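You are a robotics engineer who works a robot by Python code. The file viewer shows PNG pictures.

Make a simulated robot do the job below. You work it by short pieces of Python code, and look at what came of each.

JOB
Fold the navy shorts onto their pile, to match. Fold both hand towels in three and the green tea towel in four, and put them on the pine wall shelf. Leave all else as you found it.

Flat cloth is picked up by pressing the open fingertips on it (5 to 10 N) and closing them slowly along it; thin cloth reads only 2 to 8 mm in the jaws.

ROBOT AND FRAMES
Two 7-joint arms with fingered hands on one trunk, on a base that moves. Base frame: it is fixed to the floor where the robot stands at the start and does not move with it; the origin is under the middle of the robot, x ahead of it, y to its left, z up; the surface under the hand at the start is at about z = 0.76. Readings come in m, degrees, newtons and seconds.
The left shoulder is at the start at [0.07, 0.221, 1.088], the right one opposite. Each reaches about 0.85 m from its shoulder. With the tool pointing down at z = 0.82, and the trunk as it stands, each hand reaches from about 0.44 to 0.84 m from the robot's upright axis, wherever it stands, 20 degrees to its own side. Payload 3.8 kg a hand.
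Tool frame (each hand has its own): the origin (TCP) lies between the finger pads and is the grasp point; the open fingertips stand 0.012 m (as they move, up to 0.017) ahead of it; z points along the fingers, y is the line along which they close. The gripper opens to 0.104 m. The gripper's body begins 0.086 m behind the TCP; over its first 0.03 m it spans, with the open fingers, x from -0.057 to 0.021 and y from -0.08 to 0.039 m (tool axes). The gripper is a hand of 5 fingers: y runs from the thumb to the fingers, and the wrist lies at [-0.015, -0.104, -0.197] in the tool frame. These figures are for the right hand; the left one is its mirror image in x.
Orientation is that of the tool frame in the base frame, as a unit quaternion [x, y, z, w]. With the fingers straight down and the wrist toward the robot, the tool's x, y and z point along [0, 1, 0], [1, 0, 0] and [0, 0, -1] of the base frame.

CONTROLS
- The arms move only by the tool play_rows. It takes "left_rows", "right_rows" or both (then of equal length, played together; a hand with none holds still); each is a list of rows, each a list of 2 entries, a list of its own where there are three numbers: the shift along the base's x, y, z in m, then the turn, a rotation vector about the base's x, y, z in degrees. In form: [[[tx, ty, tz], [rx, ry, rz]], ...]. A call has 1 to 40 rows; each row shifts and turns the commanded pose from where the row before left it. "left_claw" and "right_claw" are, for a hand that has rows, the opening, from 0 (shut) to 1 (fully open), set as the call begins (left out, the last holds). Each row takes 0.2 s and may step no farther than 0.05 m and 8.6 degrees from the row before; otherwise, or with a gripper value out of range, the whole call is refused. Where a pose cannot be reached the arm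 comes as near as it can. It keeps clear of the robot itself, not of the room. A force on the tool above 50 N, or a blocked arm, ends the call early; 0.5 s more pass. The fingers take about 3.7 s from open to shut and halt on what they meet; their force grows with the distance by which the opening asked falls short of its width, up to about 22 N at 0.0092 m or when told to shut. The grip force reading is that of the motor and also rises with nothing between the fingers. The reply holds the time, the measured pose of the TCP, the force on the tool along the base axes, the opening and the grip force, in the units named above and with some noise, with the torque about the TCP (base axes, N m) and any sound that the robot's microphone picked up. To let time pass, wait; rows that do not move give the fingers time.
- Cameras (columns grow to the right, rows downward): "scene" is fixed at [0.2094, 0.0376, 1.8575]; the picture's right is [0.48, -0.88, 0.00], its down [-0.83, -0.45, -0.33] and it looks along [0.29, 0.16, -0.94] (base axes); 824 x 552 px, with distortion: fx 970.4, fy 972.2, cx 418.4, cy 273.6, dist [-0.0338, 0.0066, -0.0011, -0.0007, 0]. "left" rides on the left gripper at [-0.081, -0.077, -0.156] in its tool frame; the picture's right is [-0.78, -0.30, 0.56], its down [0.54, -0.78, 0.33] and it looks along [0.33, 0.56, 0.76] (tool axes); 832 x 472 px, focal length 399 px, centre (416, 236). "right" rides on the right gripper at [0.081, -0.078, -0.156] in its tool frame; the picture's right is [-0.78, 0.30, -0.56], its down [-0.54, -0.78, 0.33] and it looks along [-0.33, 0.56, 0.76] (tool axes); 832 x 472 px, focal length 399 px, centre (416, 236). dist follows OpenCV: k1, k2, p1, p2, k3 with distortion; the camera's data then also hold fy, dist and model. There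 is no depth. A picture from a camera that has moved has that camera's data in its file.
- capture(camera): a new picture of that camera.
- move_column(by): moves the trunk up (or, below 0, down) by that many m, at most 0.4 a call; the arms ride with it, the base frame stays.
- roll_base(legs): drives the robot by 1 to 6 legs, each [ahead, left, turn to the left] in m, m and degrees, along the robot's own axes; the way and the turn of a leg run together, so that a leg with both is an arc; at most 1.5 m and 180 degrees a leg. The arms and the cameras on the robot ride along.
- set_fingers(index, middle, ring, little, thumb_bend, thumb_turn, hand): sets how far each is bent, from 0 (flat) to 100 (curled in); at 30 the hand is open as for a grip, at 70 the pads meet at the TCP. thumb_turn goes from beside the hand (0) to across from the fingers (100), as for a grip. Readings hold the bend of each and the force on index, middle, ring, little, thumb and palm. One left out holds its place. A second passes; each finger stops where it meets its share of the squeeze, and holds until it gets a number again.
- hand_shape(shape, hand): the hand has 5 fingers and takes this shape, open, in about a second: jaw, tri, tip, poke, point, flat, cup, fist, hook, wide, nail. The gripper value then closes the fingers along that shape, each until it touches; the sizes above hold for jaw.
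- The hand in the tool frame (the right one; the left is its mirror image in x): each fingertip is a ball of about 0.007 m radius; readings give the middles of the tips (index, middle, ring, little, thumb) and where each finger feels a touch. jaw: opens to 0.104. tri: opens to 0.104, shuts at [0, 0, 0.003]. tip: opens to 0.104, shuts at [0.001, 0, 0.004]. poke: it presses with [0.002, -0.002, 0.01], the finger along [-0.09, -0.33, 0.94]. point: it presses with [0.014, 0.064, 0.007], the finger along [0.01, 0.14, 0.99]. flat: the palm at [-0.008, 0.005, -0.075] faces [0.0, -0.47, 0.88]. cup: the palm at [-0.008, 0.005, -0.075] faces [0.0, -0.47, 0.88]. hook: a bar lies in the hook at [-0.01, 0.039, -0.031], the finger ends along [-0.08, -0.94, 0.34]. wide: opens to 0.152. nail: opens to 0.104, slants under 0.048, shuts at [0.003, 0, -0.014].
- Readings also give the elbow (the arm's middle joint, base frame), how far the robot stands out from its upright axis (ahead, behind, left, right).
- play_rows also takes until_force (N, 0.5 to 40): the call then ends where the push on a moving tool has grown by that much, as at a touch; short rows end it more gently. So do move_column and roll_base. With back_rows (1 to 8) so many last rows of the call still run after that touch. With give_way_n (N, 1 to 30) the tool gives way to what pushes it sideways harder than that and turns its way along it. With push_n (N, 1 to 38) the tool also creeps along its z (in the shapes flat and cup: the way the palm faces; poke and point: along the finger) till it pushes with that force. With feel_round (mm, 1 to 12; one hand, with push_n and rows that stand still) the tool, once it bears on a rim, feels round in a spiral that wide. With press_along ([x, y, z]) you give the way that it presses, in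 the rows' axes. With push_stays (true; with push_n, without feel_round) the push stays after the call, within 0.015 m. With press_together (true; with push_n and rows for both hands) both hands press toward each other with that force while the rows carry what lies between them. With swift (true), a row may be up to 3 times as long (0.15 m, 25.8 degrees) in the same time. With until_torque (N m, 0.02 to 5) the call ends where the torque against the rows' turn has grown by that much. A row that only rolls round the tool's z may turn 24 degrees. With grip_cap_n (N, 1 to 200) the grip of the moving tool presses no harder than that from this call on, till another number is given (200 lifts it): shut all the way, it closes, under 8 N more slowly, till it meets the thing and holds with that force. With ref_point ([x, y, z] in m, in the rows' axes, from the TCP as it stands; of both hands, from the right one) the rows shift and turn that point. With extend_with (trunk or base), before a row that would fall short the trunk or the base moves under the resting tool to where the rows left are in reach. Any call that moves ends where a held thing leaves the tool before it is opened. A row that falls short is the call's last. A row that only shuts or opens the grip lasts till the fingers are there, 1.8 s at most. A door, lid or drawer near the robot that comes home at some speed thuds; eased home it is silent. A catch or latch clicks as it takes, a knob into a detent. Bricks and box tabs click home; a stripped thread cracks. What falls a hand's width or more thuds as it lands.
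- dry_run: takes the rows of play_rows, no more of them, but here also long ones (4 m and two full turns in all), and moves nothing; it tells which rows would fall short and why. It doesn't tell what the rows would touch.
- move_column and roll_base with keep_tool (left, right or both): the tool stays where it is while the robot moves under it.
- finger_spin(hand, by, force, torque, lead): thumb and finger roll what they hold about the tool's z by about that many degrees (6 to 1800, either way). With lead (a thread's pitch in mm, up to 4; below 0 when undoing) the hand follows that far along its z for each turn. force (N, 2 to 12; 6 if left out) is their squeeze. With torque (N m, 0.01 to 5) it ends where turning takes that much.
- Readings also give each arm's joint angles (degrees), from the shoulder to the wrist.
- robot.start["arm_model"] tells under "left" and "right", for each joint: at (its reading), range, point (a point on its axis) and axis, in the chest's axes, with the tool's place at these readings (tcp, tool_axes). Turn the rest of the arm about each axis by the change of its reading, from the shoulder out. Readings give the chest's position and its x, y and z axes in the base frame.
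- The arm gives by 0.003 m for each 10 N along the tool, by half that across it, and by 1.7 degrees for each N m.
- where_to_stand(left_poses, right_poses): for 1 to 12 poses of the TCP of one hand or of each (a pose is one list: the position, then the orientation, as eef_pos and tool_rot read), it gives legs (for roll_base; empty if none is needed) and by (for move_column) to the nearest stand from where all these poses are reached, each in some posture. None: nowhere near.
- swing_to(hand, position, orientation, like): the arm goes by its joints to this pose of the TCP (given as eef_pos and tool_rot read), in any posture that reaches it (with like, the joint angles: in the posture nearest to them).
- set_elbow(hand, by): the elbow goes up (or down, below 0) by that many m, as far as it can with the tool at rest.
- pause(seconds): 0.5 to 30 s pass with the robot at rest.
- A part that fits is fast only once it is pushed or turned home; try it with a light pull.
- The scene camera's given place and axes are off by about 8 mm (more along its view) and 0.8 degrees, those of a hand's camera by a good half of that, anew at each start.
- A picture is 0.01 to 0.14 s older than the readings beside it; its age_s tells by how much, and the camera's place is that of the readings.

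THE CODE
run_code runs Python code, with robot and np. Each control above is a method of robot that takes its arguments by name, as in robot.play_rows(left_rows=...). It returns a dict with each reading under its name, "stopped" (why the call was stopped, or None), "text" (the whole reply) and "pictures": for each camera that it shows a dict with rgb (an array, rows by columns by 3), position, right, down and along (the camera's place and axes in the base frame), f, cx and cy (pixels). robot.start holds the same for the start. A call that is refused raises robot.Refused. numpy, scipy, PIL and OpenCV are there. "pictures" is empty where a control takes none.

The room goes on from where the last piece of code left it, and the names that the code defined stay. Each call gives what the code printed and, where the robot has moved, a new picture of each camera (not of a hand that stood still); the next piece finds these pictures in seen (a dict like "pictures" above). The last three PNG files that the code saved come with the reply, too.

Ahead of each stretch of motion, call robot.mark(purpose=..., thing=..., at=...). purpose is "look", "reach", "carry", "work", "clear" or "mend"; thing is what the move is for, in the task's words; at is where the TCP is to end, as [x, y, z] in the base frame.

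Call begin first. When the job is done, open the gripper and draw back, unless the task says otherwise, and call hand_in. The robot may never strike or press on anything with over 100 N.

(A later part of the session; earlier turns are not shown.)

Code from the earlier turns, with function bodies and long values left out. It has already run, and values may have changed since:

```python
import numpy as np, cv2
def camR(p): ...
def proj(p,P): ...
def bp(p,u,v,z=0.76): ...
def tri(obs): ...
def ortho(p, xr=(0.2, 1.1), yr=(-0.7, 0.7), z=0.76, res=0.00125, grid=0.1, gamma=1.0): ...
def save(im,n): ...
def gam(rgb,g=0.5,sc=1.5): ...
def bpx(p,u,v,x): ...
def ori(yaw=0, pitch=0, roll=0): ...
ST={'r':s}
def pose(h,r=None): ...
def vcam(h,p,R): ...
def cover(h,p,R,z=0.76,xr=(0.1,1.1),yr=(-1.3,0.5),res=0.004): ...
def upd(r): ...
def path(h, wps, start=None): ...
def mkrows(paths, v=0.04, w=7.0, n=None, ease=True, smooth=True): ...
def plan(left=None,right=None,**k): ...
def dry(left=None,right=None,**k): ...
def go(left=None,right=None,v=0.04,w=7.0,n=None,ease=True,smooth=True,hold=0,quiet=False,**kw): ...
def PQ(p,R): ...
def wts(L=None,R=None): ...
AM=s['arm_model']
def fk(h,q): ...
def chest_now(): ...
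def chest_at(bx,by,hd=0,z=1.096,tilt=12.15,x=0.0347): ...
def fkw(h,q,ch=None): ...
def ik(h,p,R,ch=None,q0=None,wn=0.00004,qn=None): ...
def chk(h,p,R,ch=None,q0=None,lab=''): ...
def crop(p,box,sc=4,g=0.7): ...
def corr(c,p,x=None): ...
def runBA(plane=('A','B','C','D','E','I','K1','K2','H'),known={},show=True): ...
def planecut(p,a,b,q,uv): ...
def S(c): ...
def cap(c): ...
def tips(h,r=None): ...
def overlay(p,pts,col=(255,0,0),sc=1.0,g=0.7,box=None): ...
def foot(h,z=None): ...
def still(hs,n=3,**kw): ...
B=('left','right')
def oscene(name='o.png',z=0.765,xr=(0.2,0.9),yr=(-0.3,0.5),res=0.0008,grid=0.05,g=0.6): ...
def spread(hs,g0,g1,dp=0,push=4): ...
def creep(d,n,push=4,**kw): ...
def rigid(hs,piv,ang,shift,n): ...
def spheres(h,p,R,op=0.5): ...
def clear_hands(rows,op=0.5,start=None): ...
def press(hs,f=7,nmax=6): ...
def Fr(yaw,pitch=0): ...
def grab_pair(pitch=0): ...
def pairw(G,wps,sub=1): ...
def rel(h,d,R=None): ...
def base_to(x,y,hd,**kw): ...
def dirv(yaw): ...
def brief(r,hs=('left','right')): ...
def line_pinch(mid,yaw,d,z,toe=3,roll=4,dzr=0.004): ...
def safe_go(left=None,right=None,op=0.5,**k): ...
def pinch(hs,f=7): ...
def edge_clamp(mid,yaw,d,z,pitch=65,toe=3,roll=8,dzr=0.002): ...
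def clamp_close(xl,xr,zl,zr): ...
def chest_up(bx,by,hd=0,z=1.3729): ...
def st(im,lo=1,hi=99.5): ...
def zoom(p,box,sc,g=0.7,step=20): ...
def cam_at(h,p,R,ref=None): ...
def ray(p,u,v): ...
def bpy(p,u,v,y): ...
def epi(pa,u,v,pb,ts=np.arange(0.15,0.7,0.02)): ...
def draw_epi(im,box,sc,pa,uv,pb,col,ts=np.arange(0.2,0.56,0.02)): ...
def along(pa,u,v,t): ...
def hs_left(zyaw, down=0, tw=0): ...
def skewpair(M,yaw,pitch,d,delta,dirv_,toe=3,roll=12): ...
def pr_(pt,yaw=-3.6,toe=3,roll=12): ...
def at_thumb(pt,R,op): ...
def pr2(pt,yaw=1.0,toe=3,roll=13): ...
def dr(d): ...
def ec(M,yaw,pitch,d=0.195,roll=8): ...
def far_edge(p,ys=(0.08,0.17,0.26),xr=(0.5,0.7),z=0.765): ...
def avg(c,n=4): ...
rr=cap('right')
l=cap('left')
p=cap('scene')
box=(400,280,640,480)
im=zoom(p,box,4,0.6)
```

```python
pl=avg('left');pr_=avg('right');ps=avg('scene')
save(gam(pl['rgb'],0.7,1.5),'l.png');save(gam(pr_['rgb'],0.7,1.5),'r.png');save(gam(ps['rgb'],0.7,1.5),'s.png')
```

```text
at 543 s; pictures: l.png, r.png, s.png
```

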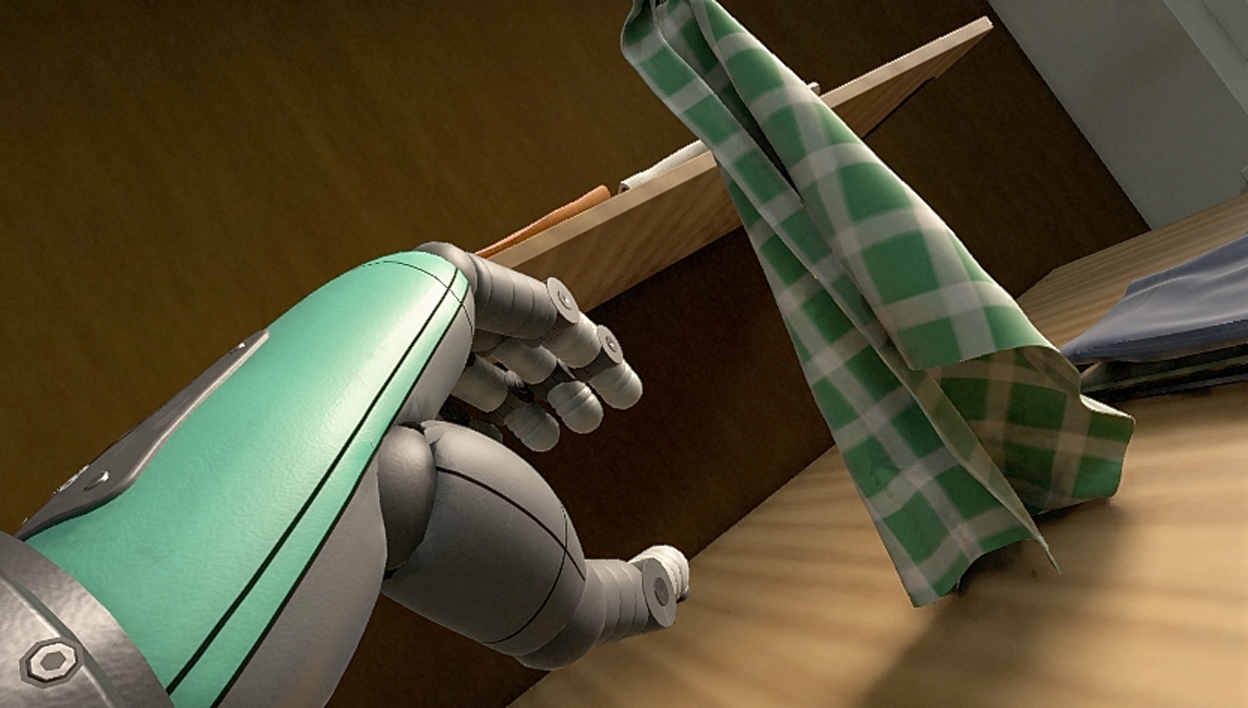

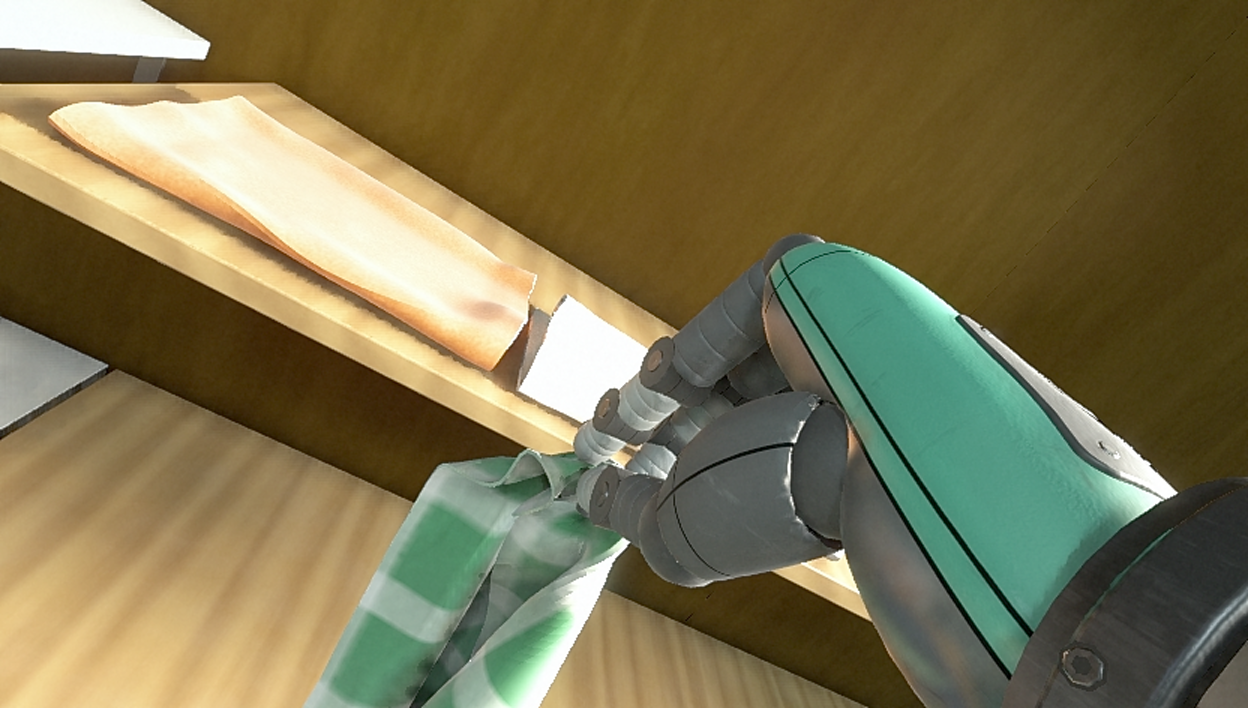

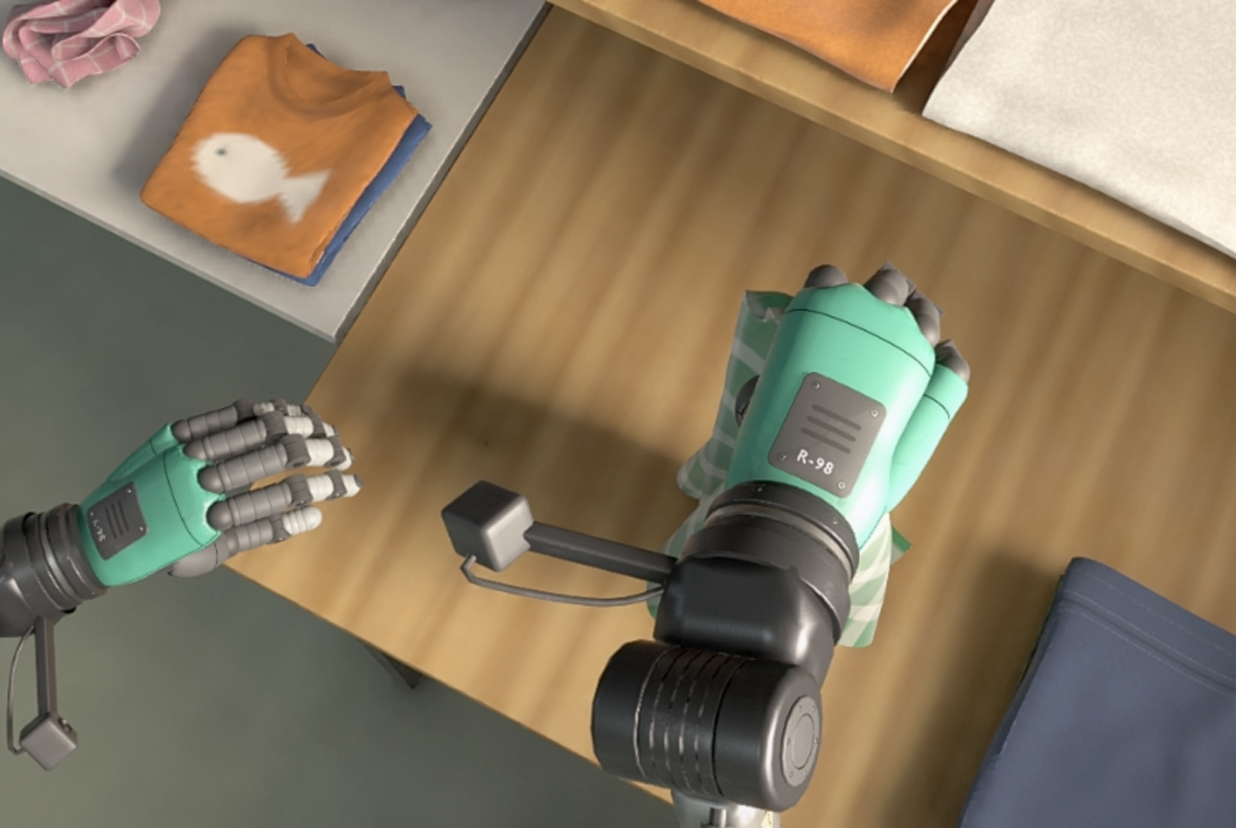

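```python
for h in B: print(h,[j['range'] for j in robot.start['arm_model'][h]['joints']] if 'joints' in robot.start['arm_model'][h] else robot.start['arm_model'][h].keys())
print({k:ST['r'][k] for k in ST['r'] if 'joint' in k or 'chest' in k})
for yaw in (50,65,80,95,110):
    for P in ((0.40,0.12,1.35),(0.33,0.12,1.35)):
        chk('right',P,ori(yaw,36,5),lab='yaw%d'%yaw)
for zy in (-60,-75,-90,-105):
    for dn in (0,20):
        chk('left',(0.36,0.17,1.04),hs_left(zy,dn),lab='zy%d dn%d'%(zy,dn))
```

```text
left dict_keys(['at', 'range', 'point', 'axis', 'slides', 'tcp', 'tool_axes'])
right dict_keys(['at', 'range', 'point', 'axis', 'slides', 'tcp', 'tool_axes'])
{'left_joint angles': [20.0, 22.7, 1.0, 119.3, 71.5, -38.3, -34.6], 'right_joint angles': [100.9, 17.5, -39.2, 75.1, 28.6, -75.2, 33.5], 'chest position': [-0.2119, 0.1813, 1.099], 'chest axes': [[0.9785, -0.0011, -0.2064], [0.0011, 1.0, 0.0], [0.2064, -0.0002, 0.9785]], "right joints allow a turn about the tool's z of": [70.0, -70.0], "left joints allow a turn about the tool's z of": [190.0, -50.0]}
yaw50 r [0.4  0.12 1.35] err 0.000 0.0 q [113   8 -14  52  64 -84 -13] el [ 0.11 -0.07  1.17] wr [ 0.29 -0.05  1.45]
yaw50 r [0.33 0.12 1.35] err 0.000 0.0 q [107  16 -18  75  70 -87   1] el [ 0.11 -0.11  1.14] wr [ 0.22 -0.05  1.45]
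yaw65 r [0.4  0.12 1.35] err 0.000 0.1 q [128   3  -2  17  65 -87 -38] el [ 0.08 -0.06  1.24] wr [ 0.34 -0.07  1.45]
yaw65 r [0.33 0.12 1.35] err 0.000 0.0 q [110  13 -15  60  81 -91 -14] el [ 0.11 -0.1   1.16] wr [ 0.27 -0.07  1.45]
yaw80 r [0.4  0.12 1.35] err 0.014 7.7 q [129   6 -20  11  91 -88 -48] el [ 0.07 -0.06  1.25] wr [ 0.35 -0.08  1.43]
yaw80 r [0.33 0.12 1.35] err 0.000 0.0 q [119   9 -15  36  91 -97 -32] el [ 0.09 -0.08  1.21] wr [ 0.32 -0.08  1.45]
yaw95 r [0.4  0.12 1.35] err 0.029 16.0 q [127   7 -24  11 102 -91 -54] el [ 0.08 -0.06  1.24] wr [ 0.36 -0.09  1.41]
yaw95 r [0.33 0.12 1.35] err 0.010 5.2 q [ 130    7  -30   11  110 -102  -50] el [ 0.07 -0.06  1.25] wr [ 0.35 -0.08  1.43]
yaw110 r [0.4  0.12 1.35] err 0.044 24.5 q [126   8 -31  11 115 -95 -59] el [ 0.08 -0.06  1.23] wr [ 0.37 -0.09  1.39]
yaw110 r [0.33 0.12 1.35] err 0.026 13.2 q [ 129    7  -37   11  123 -105  -55] el [ 0.08 -0.06  1.24] wr [ 0.36 -0.08  1.41]
zy-60 dn0 l [0.36 0.17 1.04] err 0.000 0.0 q [ 27  -3 -19 119   6 -44  88] el [-0.07  0.38  0.82] wr [0.17 0.29 1.02]
zy-60 dn20 l [0.36 0.17 1.04] err 0.000 0.0 q [ 40   2 -22 119   6 -70  86] el [-0.01  0.4   0.85] wr [0.17 0.28 1.09]
zy-75 dn0 l [0.36 0.17 1.04] err 0.000 0.0 q [ 32   2 -13 113  38 -46  69] el [-0.04  0.41  0.83] wr [0.21 0.33 1.02]
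zy-75 dn20 l [0.36 0.17 1.04] err 0.000 0.0 q [ 43   6 -16 114  30 -67  72] el [0.   0.42 0.86] wr [0.21 0.33 1.09]
zy-90 dn0 l [0.36 0.17 1.04] err 0.000 0.0 q [ 39   6 -10 103  65 -52  51] el [-0.01  0.43  0.85] wr [0.26 0.37 1.02]
zy-90 dn20 l [0.36 0.17 1.04] err 0.000 0.0 q [ 51  17 -20 104  58 -61  61] el [0.03 0.48 0.89] wr [0.26 0.36 1.09]
zy-105 dn0 l [0.36 0.17 1.04] err 0.000 0.0 q [ 47   4  -6  88  81 -66  37] el [0.02 0.42 0.87] wr [0.31 0.39 1.02]
zy-105 dn20 l [0.36 0.17 1.04] err 0.000 0.0 q [ 55   9 -12  90  70 -74  40] el [0.05 0.44 0.9 ] wr [0.31 0.38 1.09]
at 543 s; pictures: none, as the robot has not moved
```

```python
print(AM['right']['range'],AM['left']['range'])
robot.mark(purpose="reach",thing="free corner of the green tea towel",at=[0.33,0.29,1.04])
r=safe_go(left=[((0.335,0.315,1.01),None),((0.33,0.29,1.04),hs_left(-78,10))],
          right=[((0.44,0.09,1.33),ori(22,38,5)),((0.36,0.11,1.35),ori(68,42,5))],v=0.025,w=5.5,hold=4,left_claw=0.42)
robot.pause(seconds=1.0)
pl=avg('left');pr_=avg('right');ps=avg('scene')
save(gam(pl['rgb'],0.7,1.5),'l.png');save(gam(pr_['rgb'],0.7,1.5),'r.png');save(gam(ps['rgb'],0.7,1.5),'s.png')
```

```text
[[-66.0, 170.0], [-23.0, 147.0], [-147.0, 147.0], [2.0, 144.0], [-164.0, 164.0], [-115.0, 115.0], [-172.0, 172.0]] [[-66.0, 170.0], [-23.0, 147.0], [-147.0, 147.0], [2.0, 144.0], [-164.0, 164.0], [-115.0, 115.0], [-172.0, 172.0]]
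hand-hand min 0.307 (row 0), shelf min 0.167 (row 0)
t=547.9 stopped=None
 l: p=[0.3298, 0.2891, 1.0396] ypr=(12,1,-80) F=[-0.2, -0.3, 0.4] gap=0.0442 g=0.1 ff=[0.0, 0.0, 0.0, 0.0, 0.1, 0.0] el=[-0.0511, 0.4682, 0.8321]
 r: p=[0.3603, 0.1103, 1.3495] ypr=(68,42,5) F=[-0.2, -0.9, -0.9] gap=0.0 g=21.7 ff=[0.1, 0.0, 0.0, 0.0, 0.1, 0.0] el=[0.106, -0.0978, 1.1621]
at 549 s; pictures: scene, right, left, l.png, r.png, s.png
```

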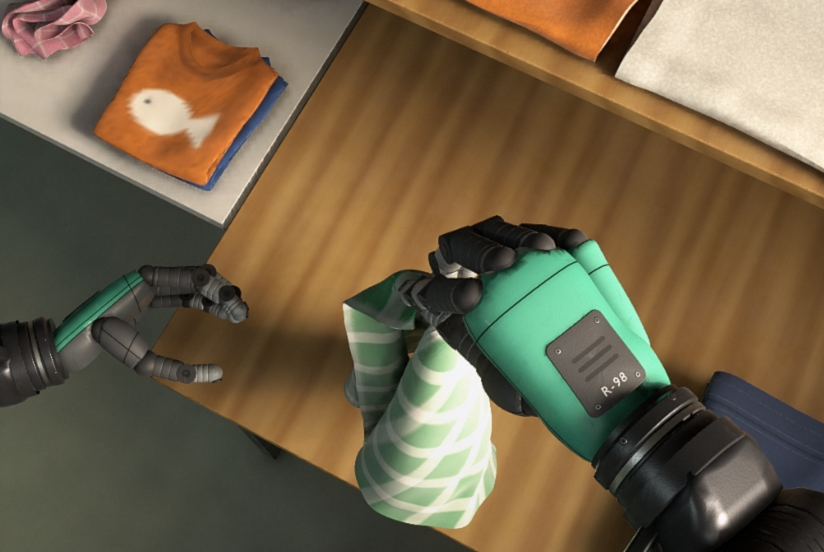

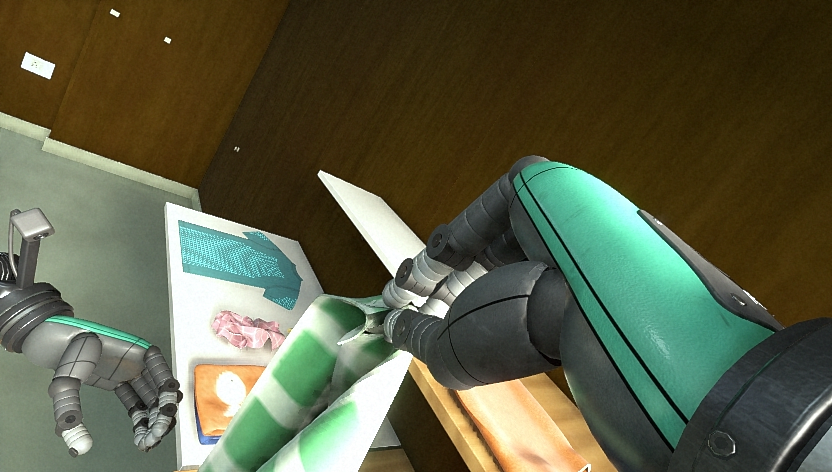

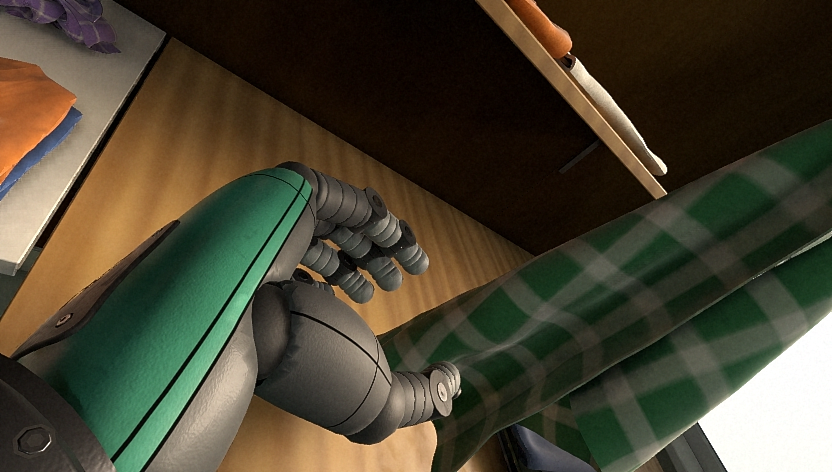

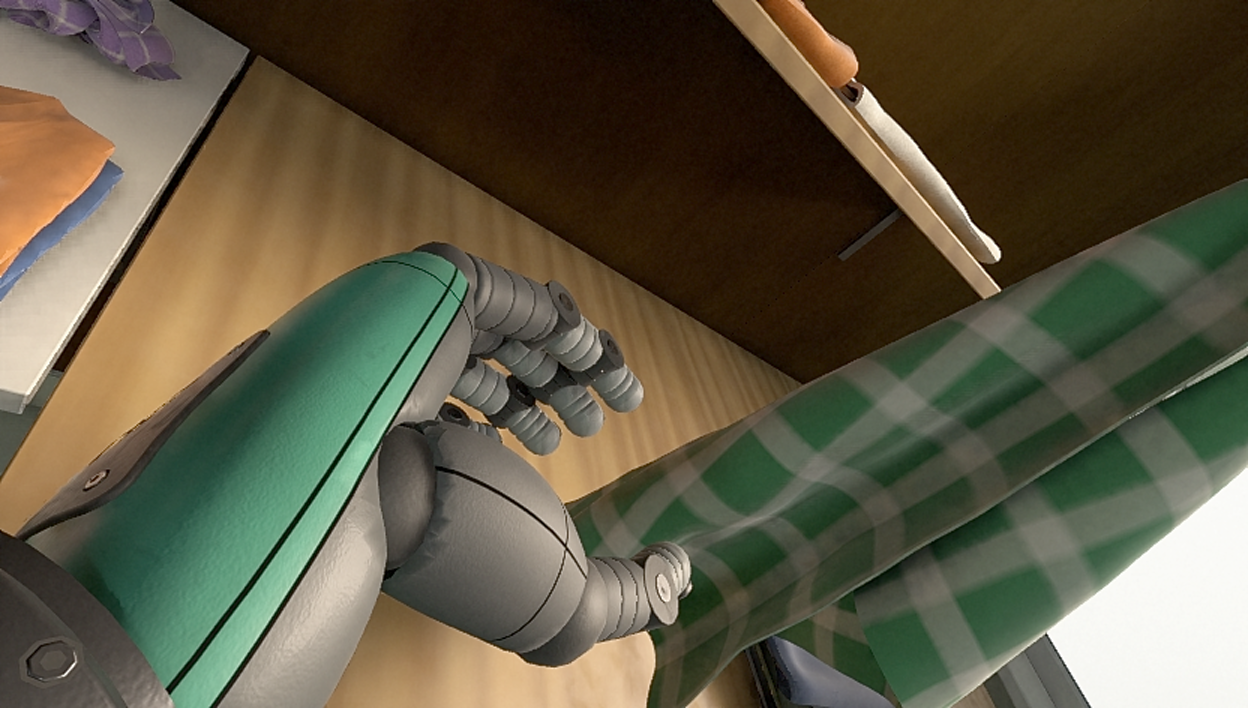

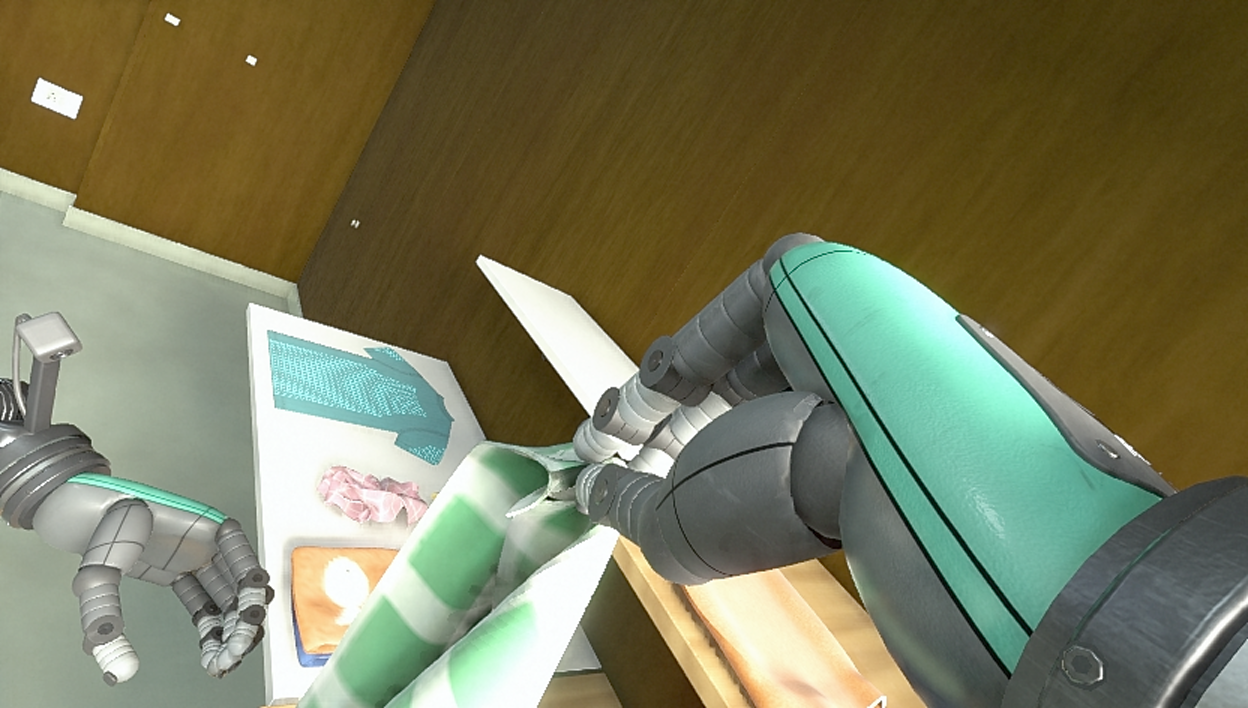

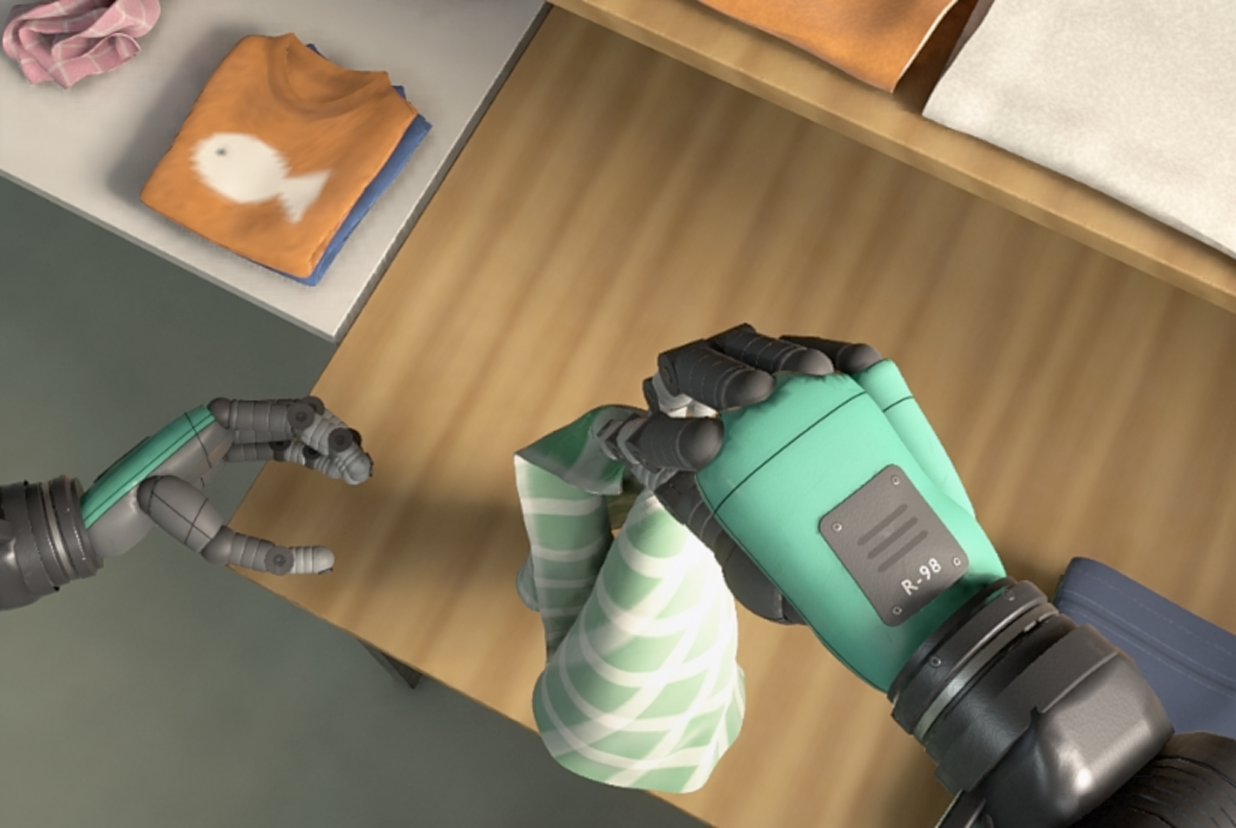

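```python
pl=avg('left',8);ps=avg('scene',6)
save(zoom(pl,(420,200,832,472),3,0.55),'l.png')
save(zoom(ps,(320,240,520,540),3.5,1.2),'s.png')
print(np.round(pl['position'],3))
for t in (0.28,0.30,0.32,0.34,0.36): print(t,along(pl,570,396,t).round(3),proj(ps,along(pl,570,396,t)).round(0), along(pl,600,470,t).round(3),proj(ps,along(pl,600,470,t)).round(0))
```

```text
[0.227 0.41  1.151]
0.28 [0.313 0.167 1.042] [334. 422.] [0.274 0.158 1.038] [319. 468.]
0.3 [0.319 0.149 1.034] [356. 427.] [0.277 0.14  1.03 ] [340. 477.]
0.32 [0.325 0.132 1.026] [377. 432.] [0.281 0.122 1.022] [361. 485.]
0.34 [0.331 0.115 1.019] [399. 437.] [0.284 0.104 1.014] [382. 493.]
0.36 [0.337 0.097 1.011] [420. 443.] [0.287 0.086 1.005] [402. 501.]
at 549 s; pictures: l.png, s.png
```

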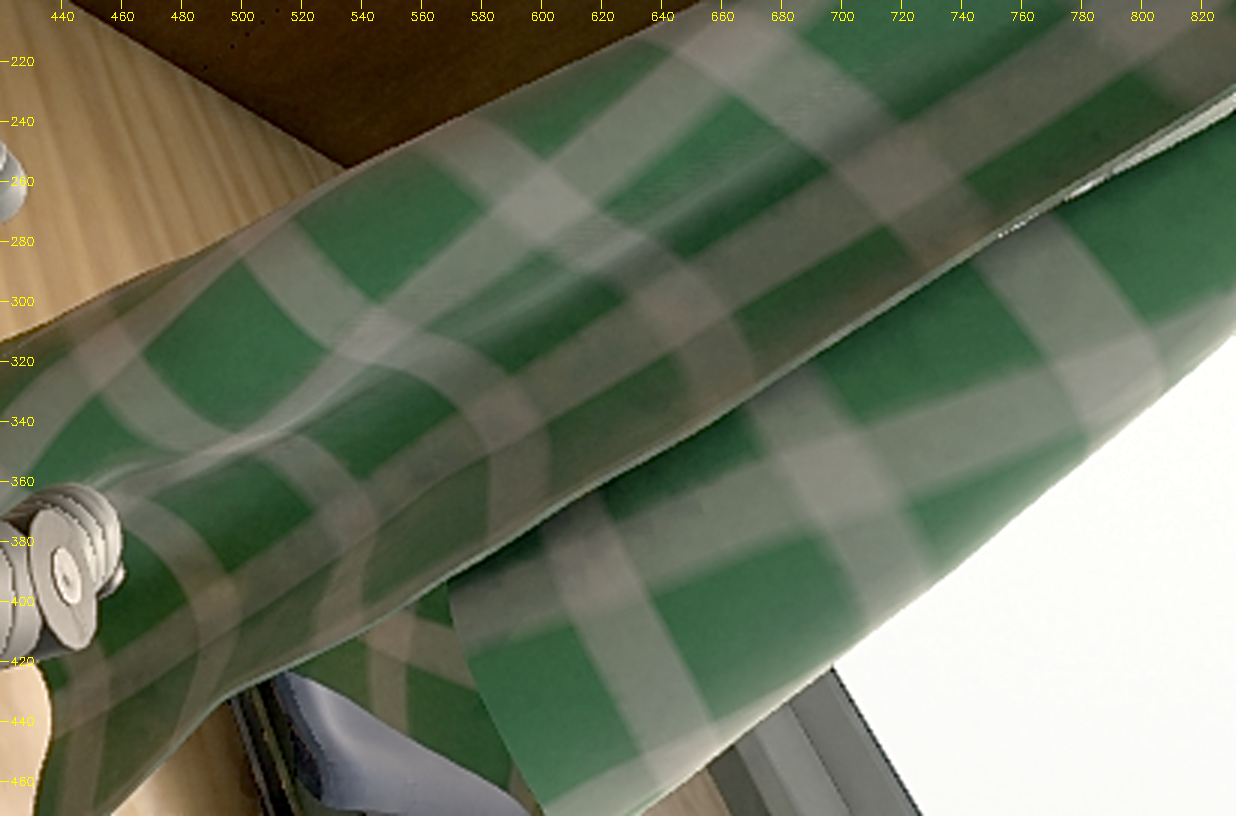

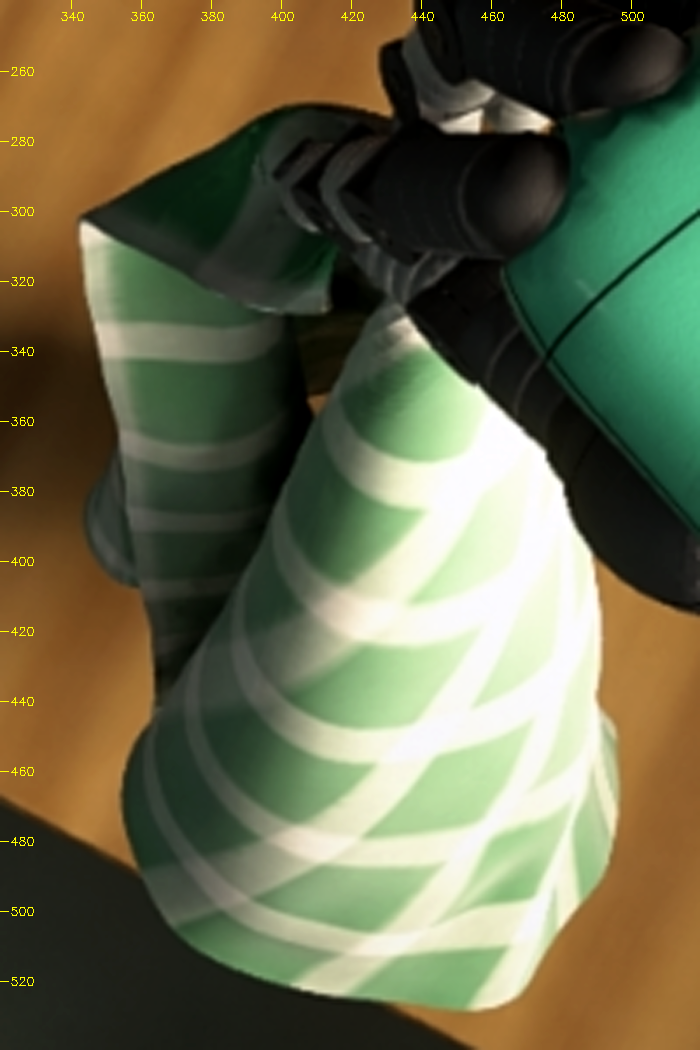

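```python
q0=np.array(ST['r']['left_joint angles']);print(q0)
for zy in (-60,-75):
    for tw,dn in ((90,-15),(90,-25),(-90,-30),(-90,-45),(-60,-35),(-45,-35)):
        R=hs_left(zy,dn,tw); chk('left',(0.30,0.13,1.05),R,q0=q0,lab='zy%d tw%d dn%d'%(zy,tw,dn))
# shape from the check pattern: stripe crossings on the flap
pts={'A':(612,394),'B':(698,354),'C':(787,322)}
from scipy.optimize import least_squares
for per in (0.047,0.05,0.053):
    f=lambda t:[np.linalg.norm(along(pl,*pts['A'],t[0])-along(pl,*pts['B'],t[1]))-per,np.linalg.norm(along(pl,*pts['B'],t[1])-along(pl,*pts['C'],t[2]))-per,*(along(pl,*pts['A'],t[0])+along(pl,*pts['C'],t[2])-2*along(pl,*pts['B'],t[1])), 0.3*(along(pl,*pts['A'],t[0])-along(pl,*pts['C'],t[2]))[1]]
    o=least_squares(f,[0.3,0.3,0.3]); print(per,o.x.round(3),[along(pl,*pts[k],t).round(3) for k,t in zip('ABC',o.x)])
```

```text
[ 31.2  12.5   4.3 119.5  56.3 -65.4  58.2]
zy-60 tw90 dn-15 l [0.3  0.13 1.05] err 0.000 0.0 q [ 39  19 -40  95  14  42  29] el [-0.03  0.48  0.85] wr [0.23 0.28 0.9 ]
zy-60 tw90 dn-25 l [0.3  0.13 1.05] err 0.000 0.0 q [ 39  12 -39  86  13  55  27] el [-0.02  0.44  0.84] wr [0.25 0.25 0.87]
zy-60 tw-90 dn-30 l [0.3  0.13 1.05] err 0.000 0.0 q [ 28  -7 -12 120  49 -70 147] el [-0.06  0.36  0.82] wr [0.18 0.32 1.04]
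zy-60 tw-90 dn-45 l [0.3  0.13 1.05] err 0.000 0.0 q [ 23  -3 -15 116  66 -50 133] el [-0.09  0.38  0.81] wr [0.18 0.31 0.98]
zy-60 tw-60 dn-35 l [0.3  0.13 1.05] err 0.000 0.0 q [ 19  -6 -20 124  31 -46 130] el [-0.11  0.36  0.81] wr [0.14 0.28 1.  ]
zy-60 tw-45 dn-35 l [0.3  0.13 1.05] err 0.000 0.0 q [ 15  -7 -23 123  20 -36 124] el [-0.13  0.35  0.8 ] wr [0.13 0.26 0.99]
zy-75 tw90 dn-15 l [0.3  0.13 1.05] err 0.000 0.0 q [ 32 -11  -7  85 133 -63 -98] el [-0.05  0.34  0.83] wr [0.27 0.29 0.9 ]
zy-75 tw90 dn-25 l [0.3  0.13 1.05] err 0.000 0.0 q [ 46  13 -43  78  13  63  43] el [0.01 0.45 0.86] wr [0.28 0.26 0.87]
zy-75 tw-90 dn-30 l [0.3  0.13 1.05] err 0.000 0.0 q [ 36  -1 -10 109  70 -76 138] el [-0.02  0.39  0.84] wr [0.23 0.34 1.04]
zy-75 tw-90 dn-45 l [0.3  0.13 1.05] err 0.000 0.0 q [ 31   1 -12 106  86 -61 125] el [-0.05  0.4   0.82] wr [0.23 0.33 0.98]
zy-75 tw-60 dn-35 l [0.3  0.13 1.05] err 0.000 0.0 q [ 26  -2 -14 117  58 -54 117] el [-0.08  0.39  0.81] wr [0.18 0.32 1.  ]
zy-75 tw-45 dn-35 l [0.3  0.13 1.05] err 0.000 0.0 q [ 22  -2 -17 118  51 -43 107] el [-0.1   0.38  0.81] wr [0.17 0.3  0.99]
0.047 [0.265 0.266 0.274] [array([0.303, 0.17 , 1.067]), array([0.307, 0.159, 1.115]), array([0.308, 0.148, 1.156])]
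0.05 [0.282 0.283 0.292] [array([0.308, 0.155, 1.062]), array([0.312, 0.143, 1.112]), array([0.313, 0.131, 1.156])]
0.053 [0.299 0.3   0.309] [array([0.313, 0.139, 1.057]), array([0.318, 0.127, 1.11 ]), array([0.318, 0.115, 1.156])]
at 549 s; pictures: none, as the robot has not moved
```

```python
for a,b in (((652,455),(378,491)),((612,394),(362,452)),((698,354),(377,440)),((787,322),(392,430)),((608,474),(366,498))):
    X,e=tri([(pl,*a),(ps,*b)]); print(X.round(3),e,round(np.linalg.norm(X-pl['position']),3))
box=(330,300,510,540);sc=4.5
im=zoom(ps,box,sc,1.0)
for uv,col in (((612,394),(255,0,0)),((698,354),(0,0,255)),((787,322),(255,0,255)),((652,455),(0,0,0))): draw_epi(im,box,sc,pl,uv,ps,col,np.arange(0.26,0.37,0.02))
save(im,'s.png')
```

```text
[0.281 0.105 1.051] [array([0.7, 1.4]), array([ 0.4, -1. ])] 0.326
[0.308 0.134 1.054] [array([ 4.9, 11.1]), array([ 2.1, -8.1])] 0.304
[0.314 0.122 1.109] [array([4.8, 8.9]), array([ 1.5, -6.9])] 0.304
[0.317 0.11  1.156] [array([2.9, 4.5]), array([ 0.7, -3.6])] 0.314
[0.276 0.114 1.022] [array([2. , 5.1]), array([ 1.3, -3.2])] 0.327
at 549 s; pictures: s.png
```

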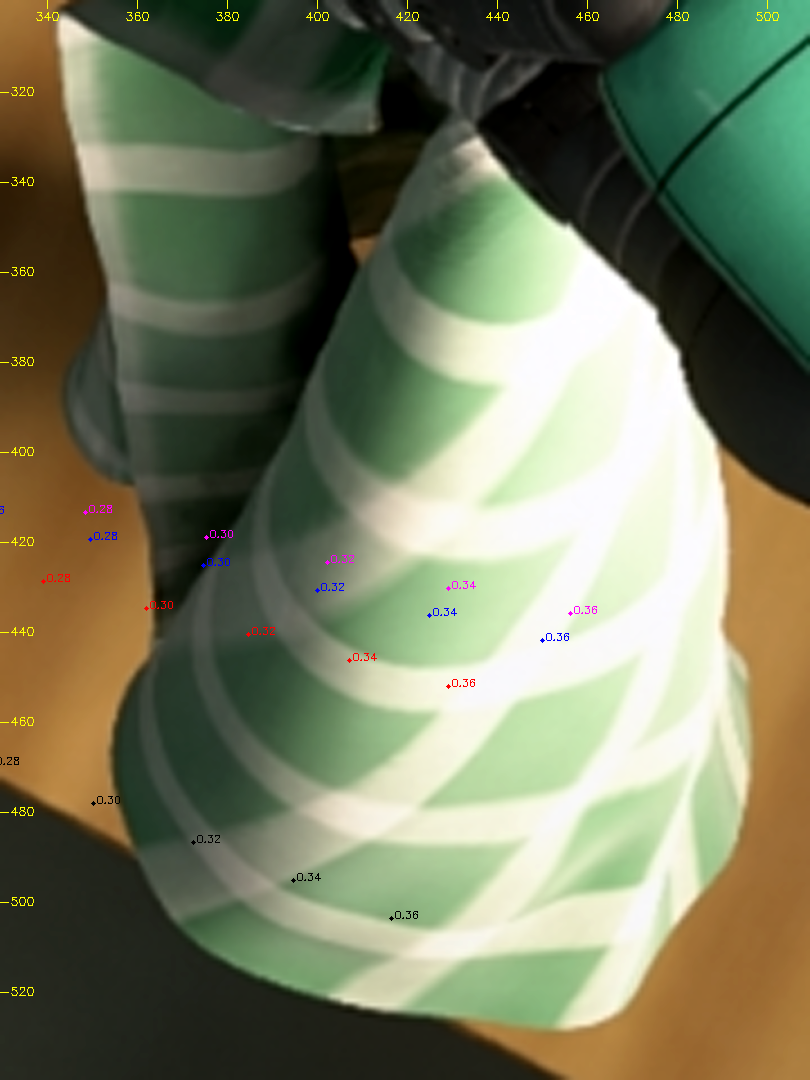

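```python
Rg=hs_left(-62,-45,-90); Pg=np.array([0.302,0.132,1.047]); Pp=Pg-0.07*Rg.apply([0,0,1])+[0,0,-0.004]
print(Pp)
robot.mark(purpose="reach",thing="free corner of the green tea towel",at=Pg.tolist())
r=safe_go(left=[((0.29,0.25,1.005),hs_left(-70,-20,-50)),(Pp,Rg)],v=0.025,w=7,hold=2,left_claw=0.6)
pl2=avg('left',6);ps2=avg('scene')
im=gam(pl2['rgb'],0.55,1.5).copy()
for P,c in ((Pg,(255,0,0)),((0.315,0.135,1.055),(0,0,255)),((0.31,0.137,1.028),(255,255,0)),((0.276,0.114,1.022),(255,255,0))):
    u=proj(pl2,P)*1.5; cv2.circle(im,(int(u[0]),int(u[1])),4,c,-1)
save(im,'l.png')
```

```text
[0.27876234 0.17570368 0.99350253]
hand-hand min 0.324 (row 15), shelf min 0.274 (row 0)
t=553.0 stopped=None
 l: p=[0.2787, 0.1762, 0.9936] ypr=(118,-135,0) F=[-0.5, 0.0, -0.3] gap=0.0606 g=0.1 ff=[0.0, 0.1, 0.1, 0.1, 0.1, 0.0] el=[-0.126, 0.452, 0.8061]
at 553 s; pictures: scene, left, l.png
```

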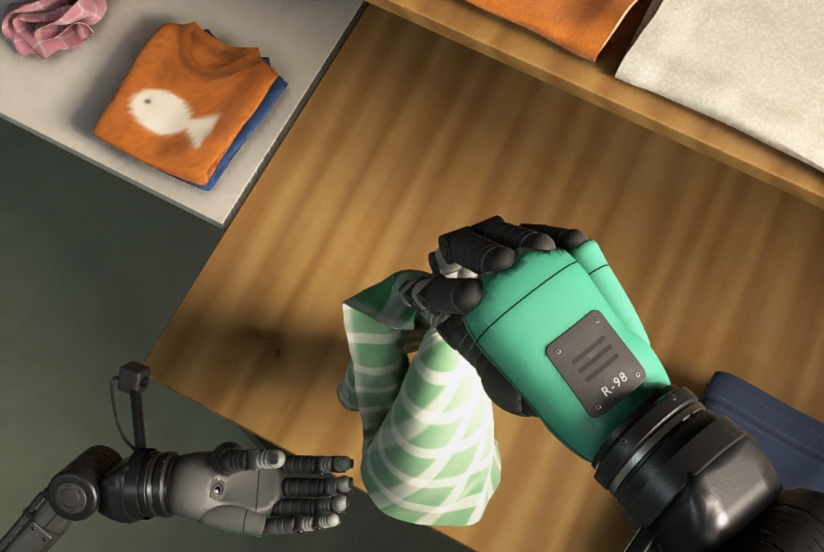

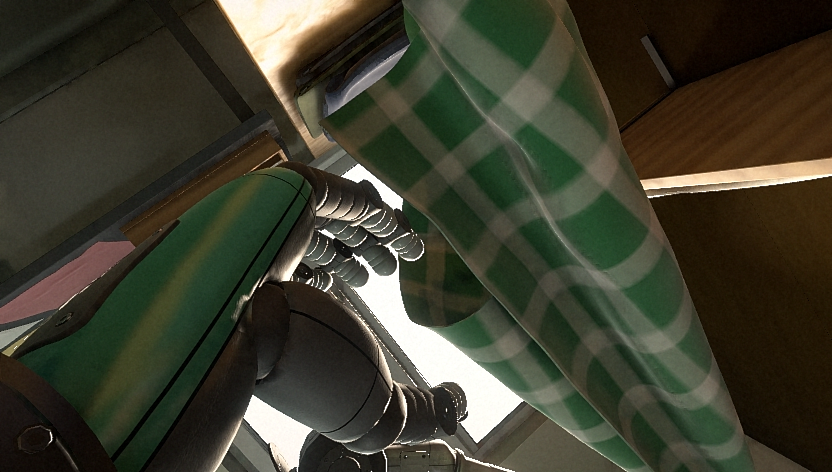

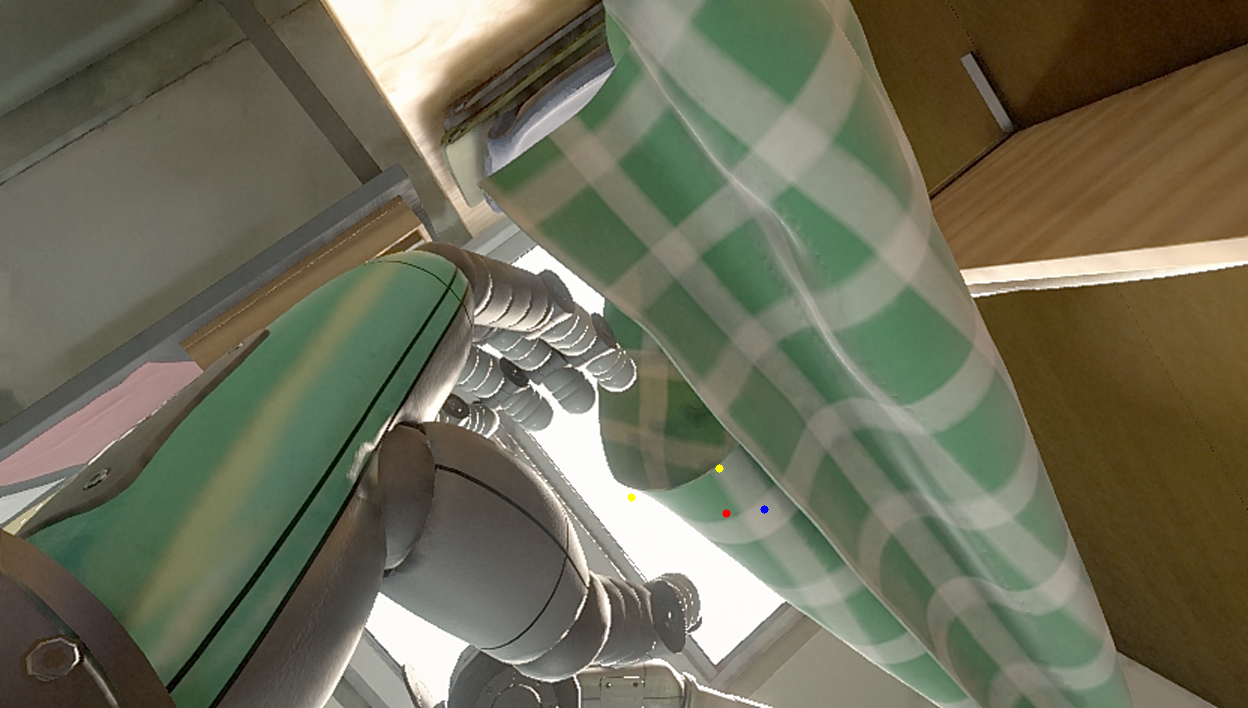

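```python
print(tri([(pl,612,394),(pl2,515,341)])); print(tri([(pl,572,405),(pl2,481,308)]))
# long hem: intersect the hem line of view 2 with rays of view 1
hem2=np.array([(322,122),(430,220),(490,297),(560,385),(640,470)],float)
def dist2poly(q,poly):
    best=1e9
    for a,b in zip(poly[:-1],poly[1:]):
        t=np.clip((q-a)@(b-a)/((b-a)@(b-a)),0,1); best=min(best,np.linalg.norm(a+t*(b-a)-q))
    return best
for uv in ((495,432),(530,413),(570,392),(615,363),(675,330),(750,280)):
    ts=np.arange(0.22,0.4,0.002); d=[dist2poly(proj(pl2,along(pl,*uv,t)),hem2) for t in ts]; t=ts[np.argmin(d)]; print(uv,round(t,3),along(pl,*uv,t).round(3),round(min(d),1))
print(np.round(Pg+Rg.apply(np.array(ST['r']['left_fingertips'])),3))
```

```text
(array([0.3151515 , 0.13746797, 1.05597076]), [array([-1.1, -2.5]), array([-2.3,  1.1])])
(array([0.31485733, 0.13717372, 1.02723775]), [array([1.4, 4.2]), array([ 4. , -1.8])])
(495, 432) 0.32 [0.316 0.158 0.975] 0.1
(530, 413) 0.3 [0.316 0.161 1.008] 0.3
(570, 392) 0.284 [0.316 0.164 1.041] 0.1
(615, 363) 0.262 [0.316 0.174 1.078] 0.1
(675, 330) 0.264 [0.321 0.166 1.113] 0.3
(750, 280) 0.268 [0.328 0.162 1.156] 4.2
[[0.322 0.108 1.023]
 [0.307 0.1   1.023]
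 [0.29  0.095 1.02 ]
 [0.274 0.094 1.01 ]
 [0.29  0.154 1.077]]
at 553 s; pictures: none, as the robot has not moved
```

```python
Rg=hs_left(-50,-45,-90); Pg=np.array([0.319,0.137,1.046])
robot.mark(purpose="reach",thing="free corner of the green tea towel",at=Pg.tolist())
r=safe_go(left=[(Pg-0.035*Rg.apply([0,0,1])+[0,0,-0.003],Rg),(Pg,Rg)],v=0.014,w=5,hold=1,left_claw=0.52)
pl3=avg('left',6);ps3=avg('scene')
save(zoom(pl3,(300,120,700,472),3,0.55),'l.png'); save(zoom(ps3,(260,360,520,552),4,0.8),'s.png')
```

```text
hand-hand min 0.255 (row 6), shelf min 0.302 (row 0)
t=554.9 stopped=None
 l: p=[0.3196, 0.1371, 1.0462] ypr=(130,-135,0) F=[-0.2, 0.2, -0.2] gap=0.0538 g=0.1 ff=[0.0, 0.0, 0.0, 0.1, 0.1, 0.1] el=[-0.078, 0.4282, 0.8139]
at 556 s; pictures: scene, left, l.png, s.png
```

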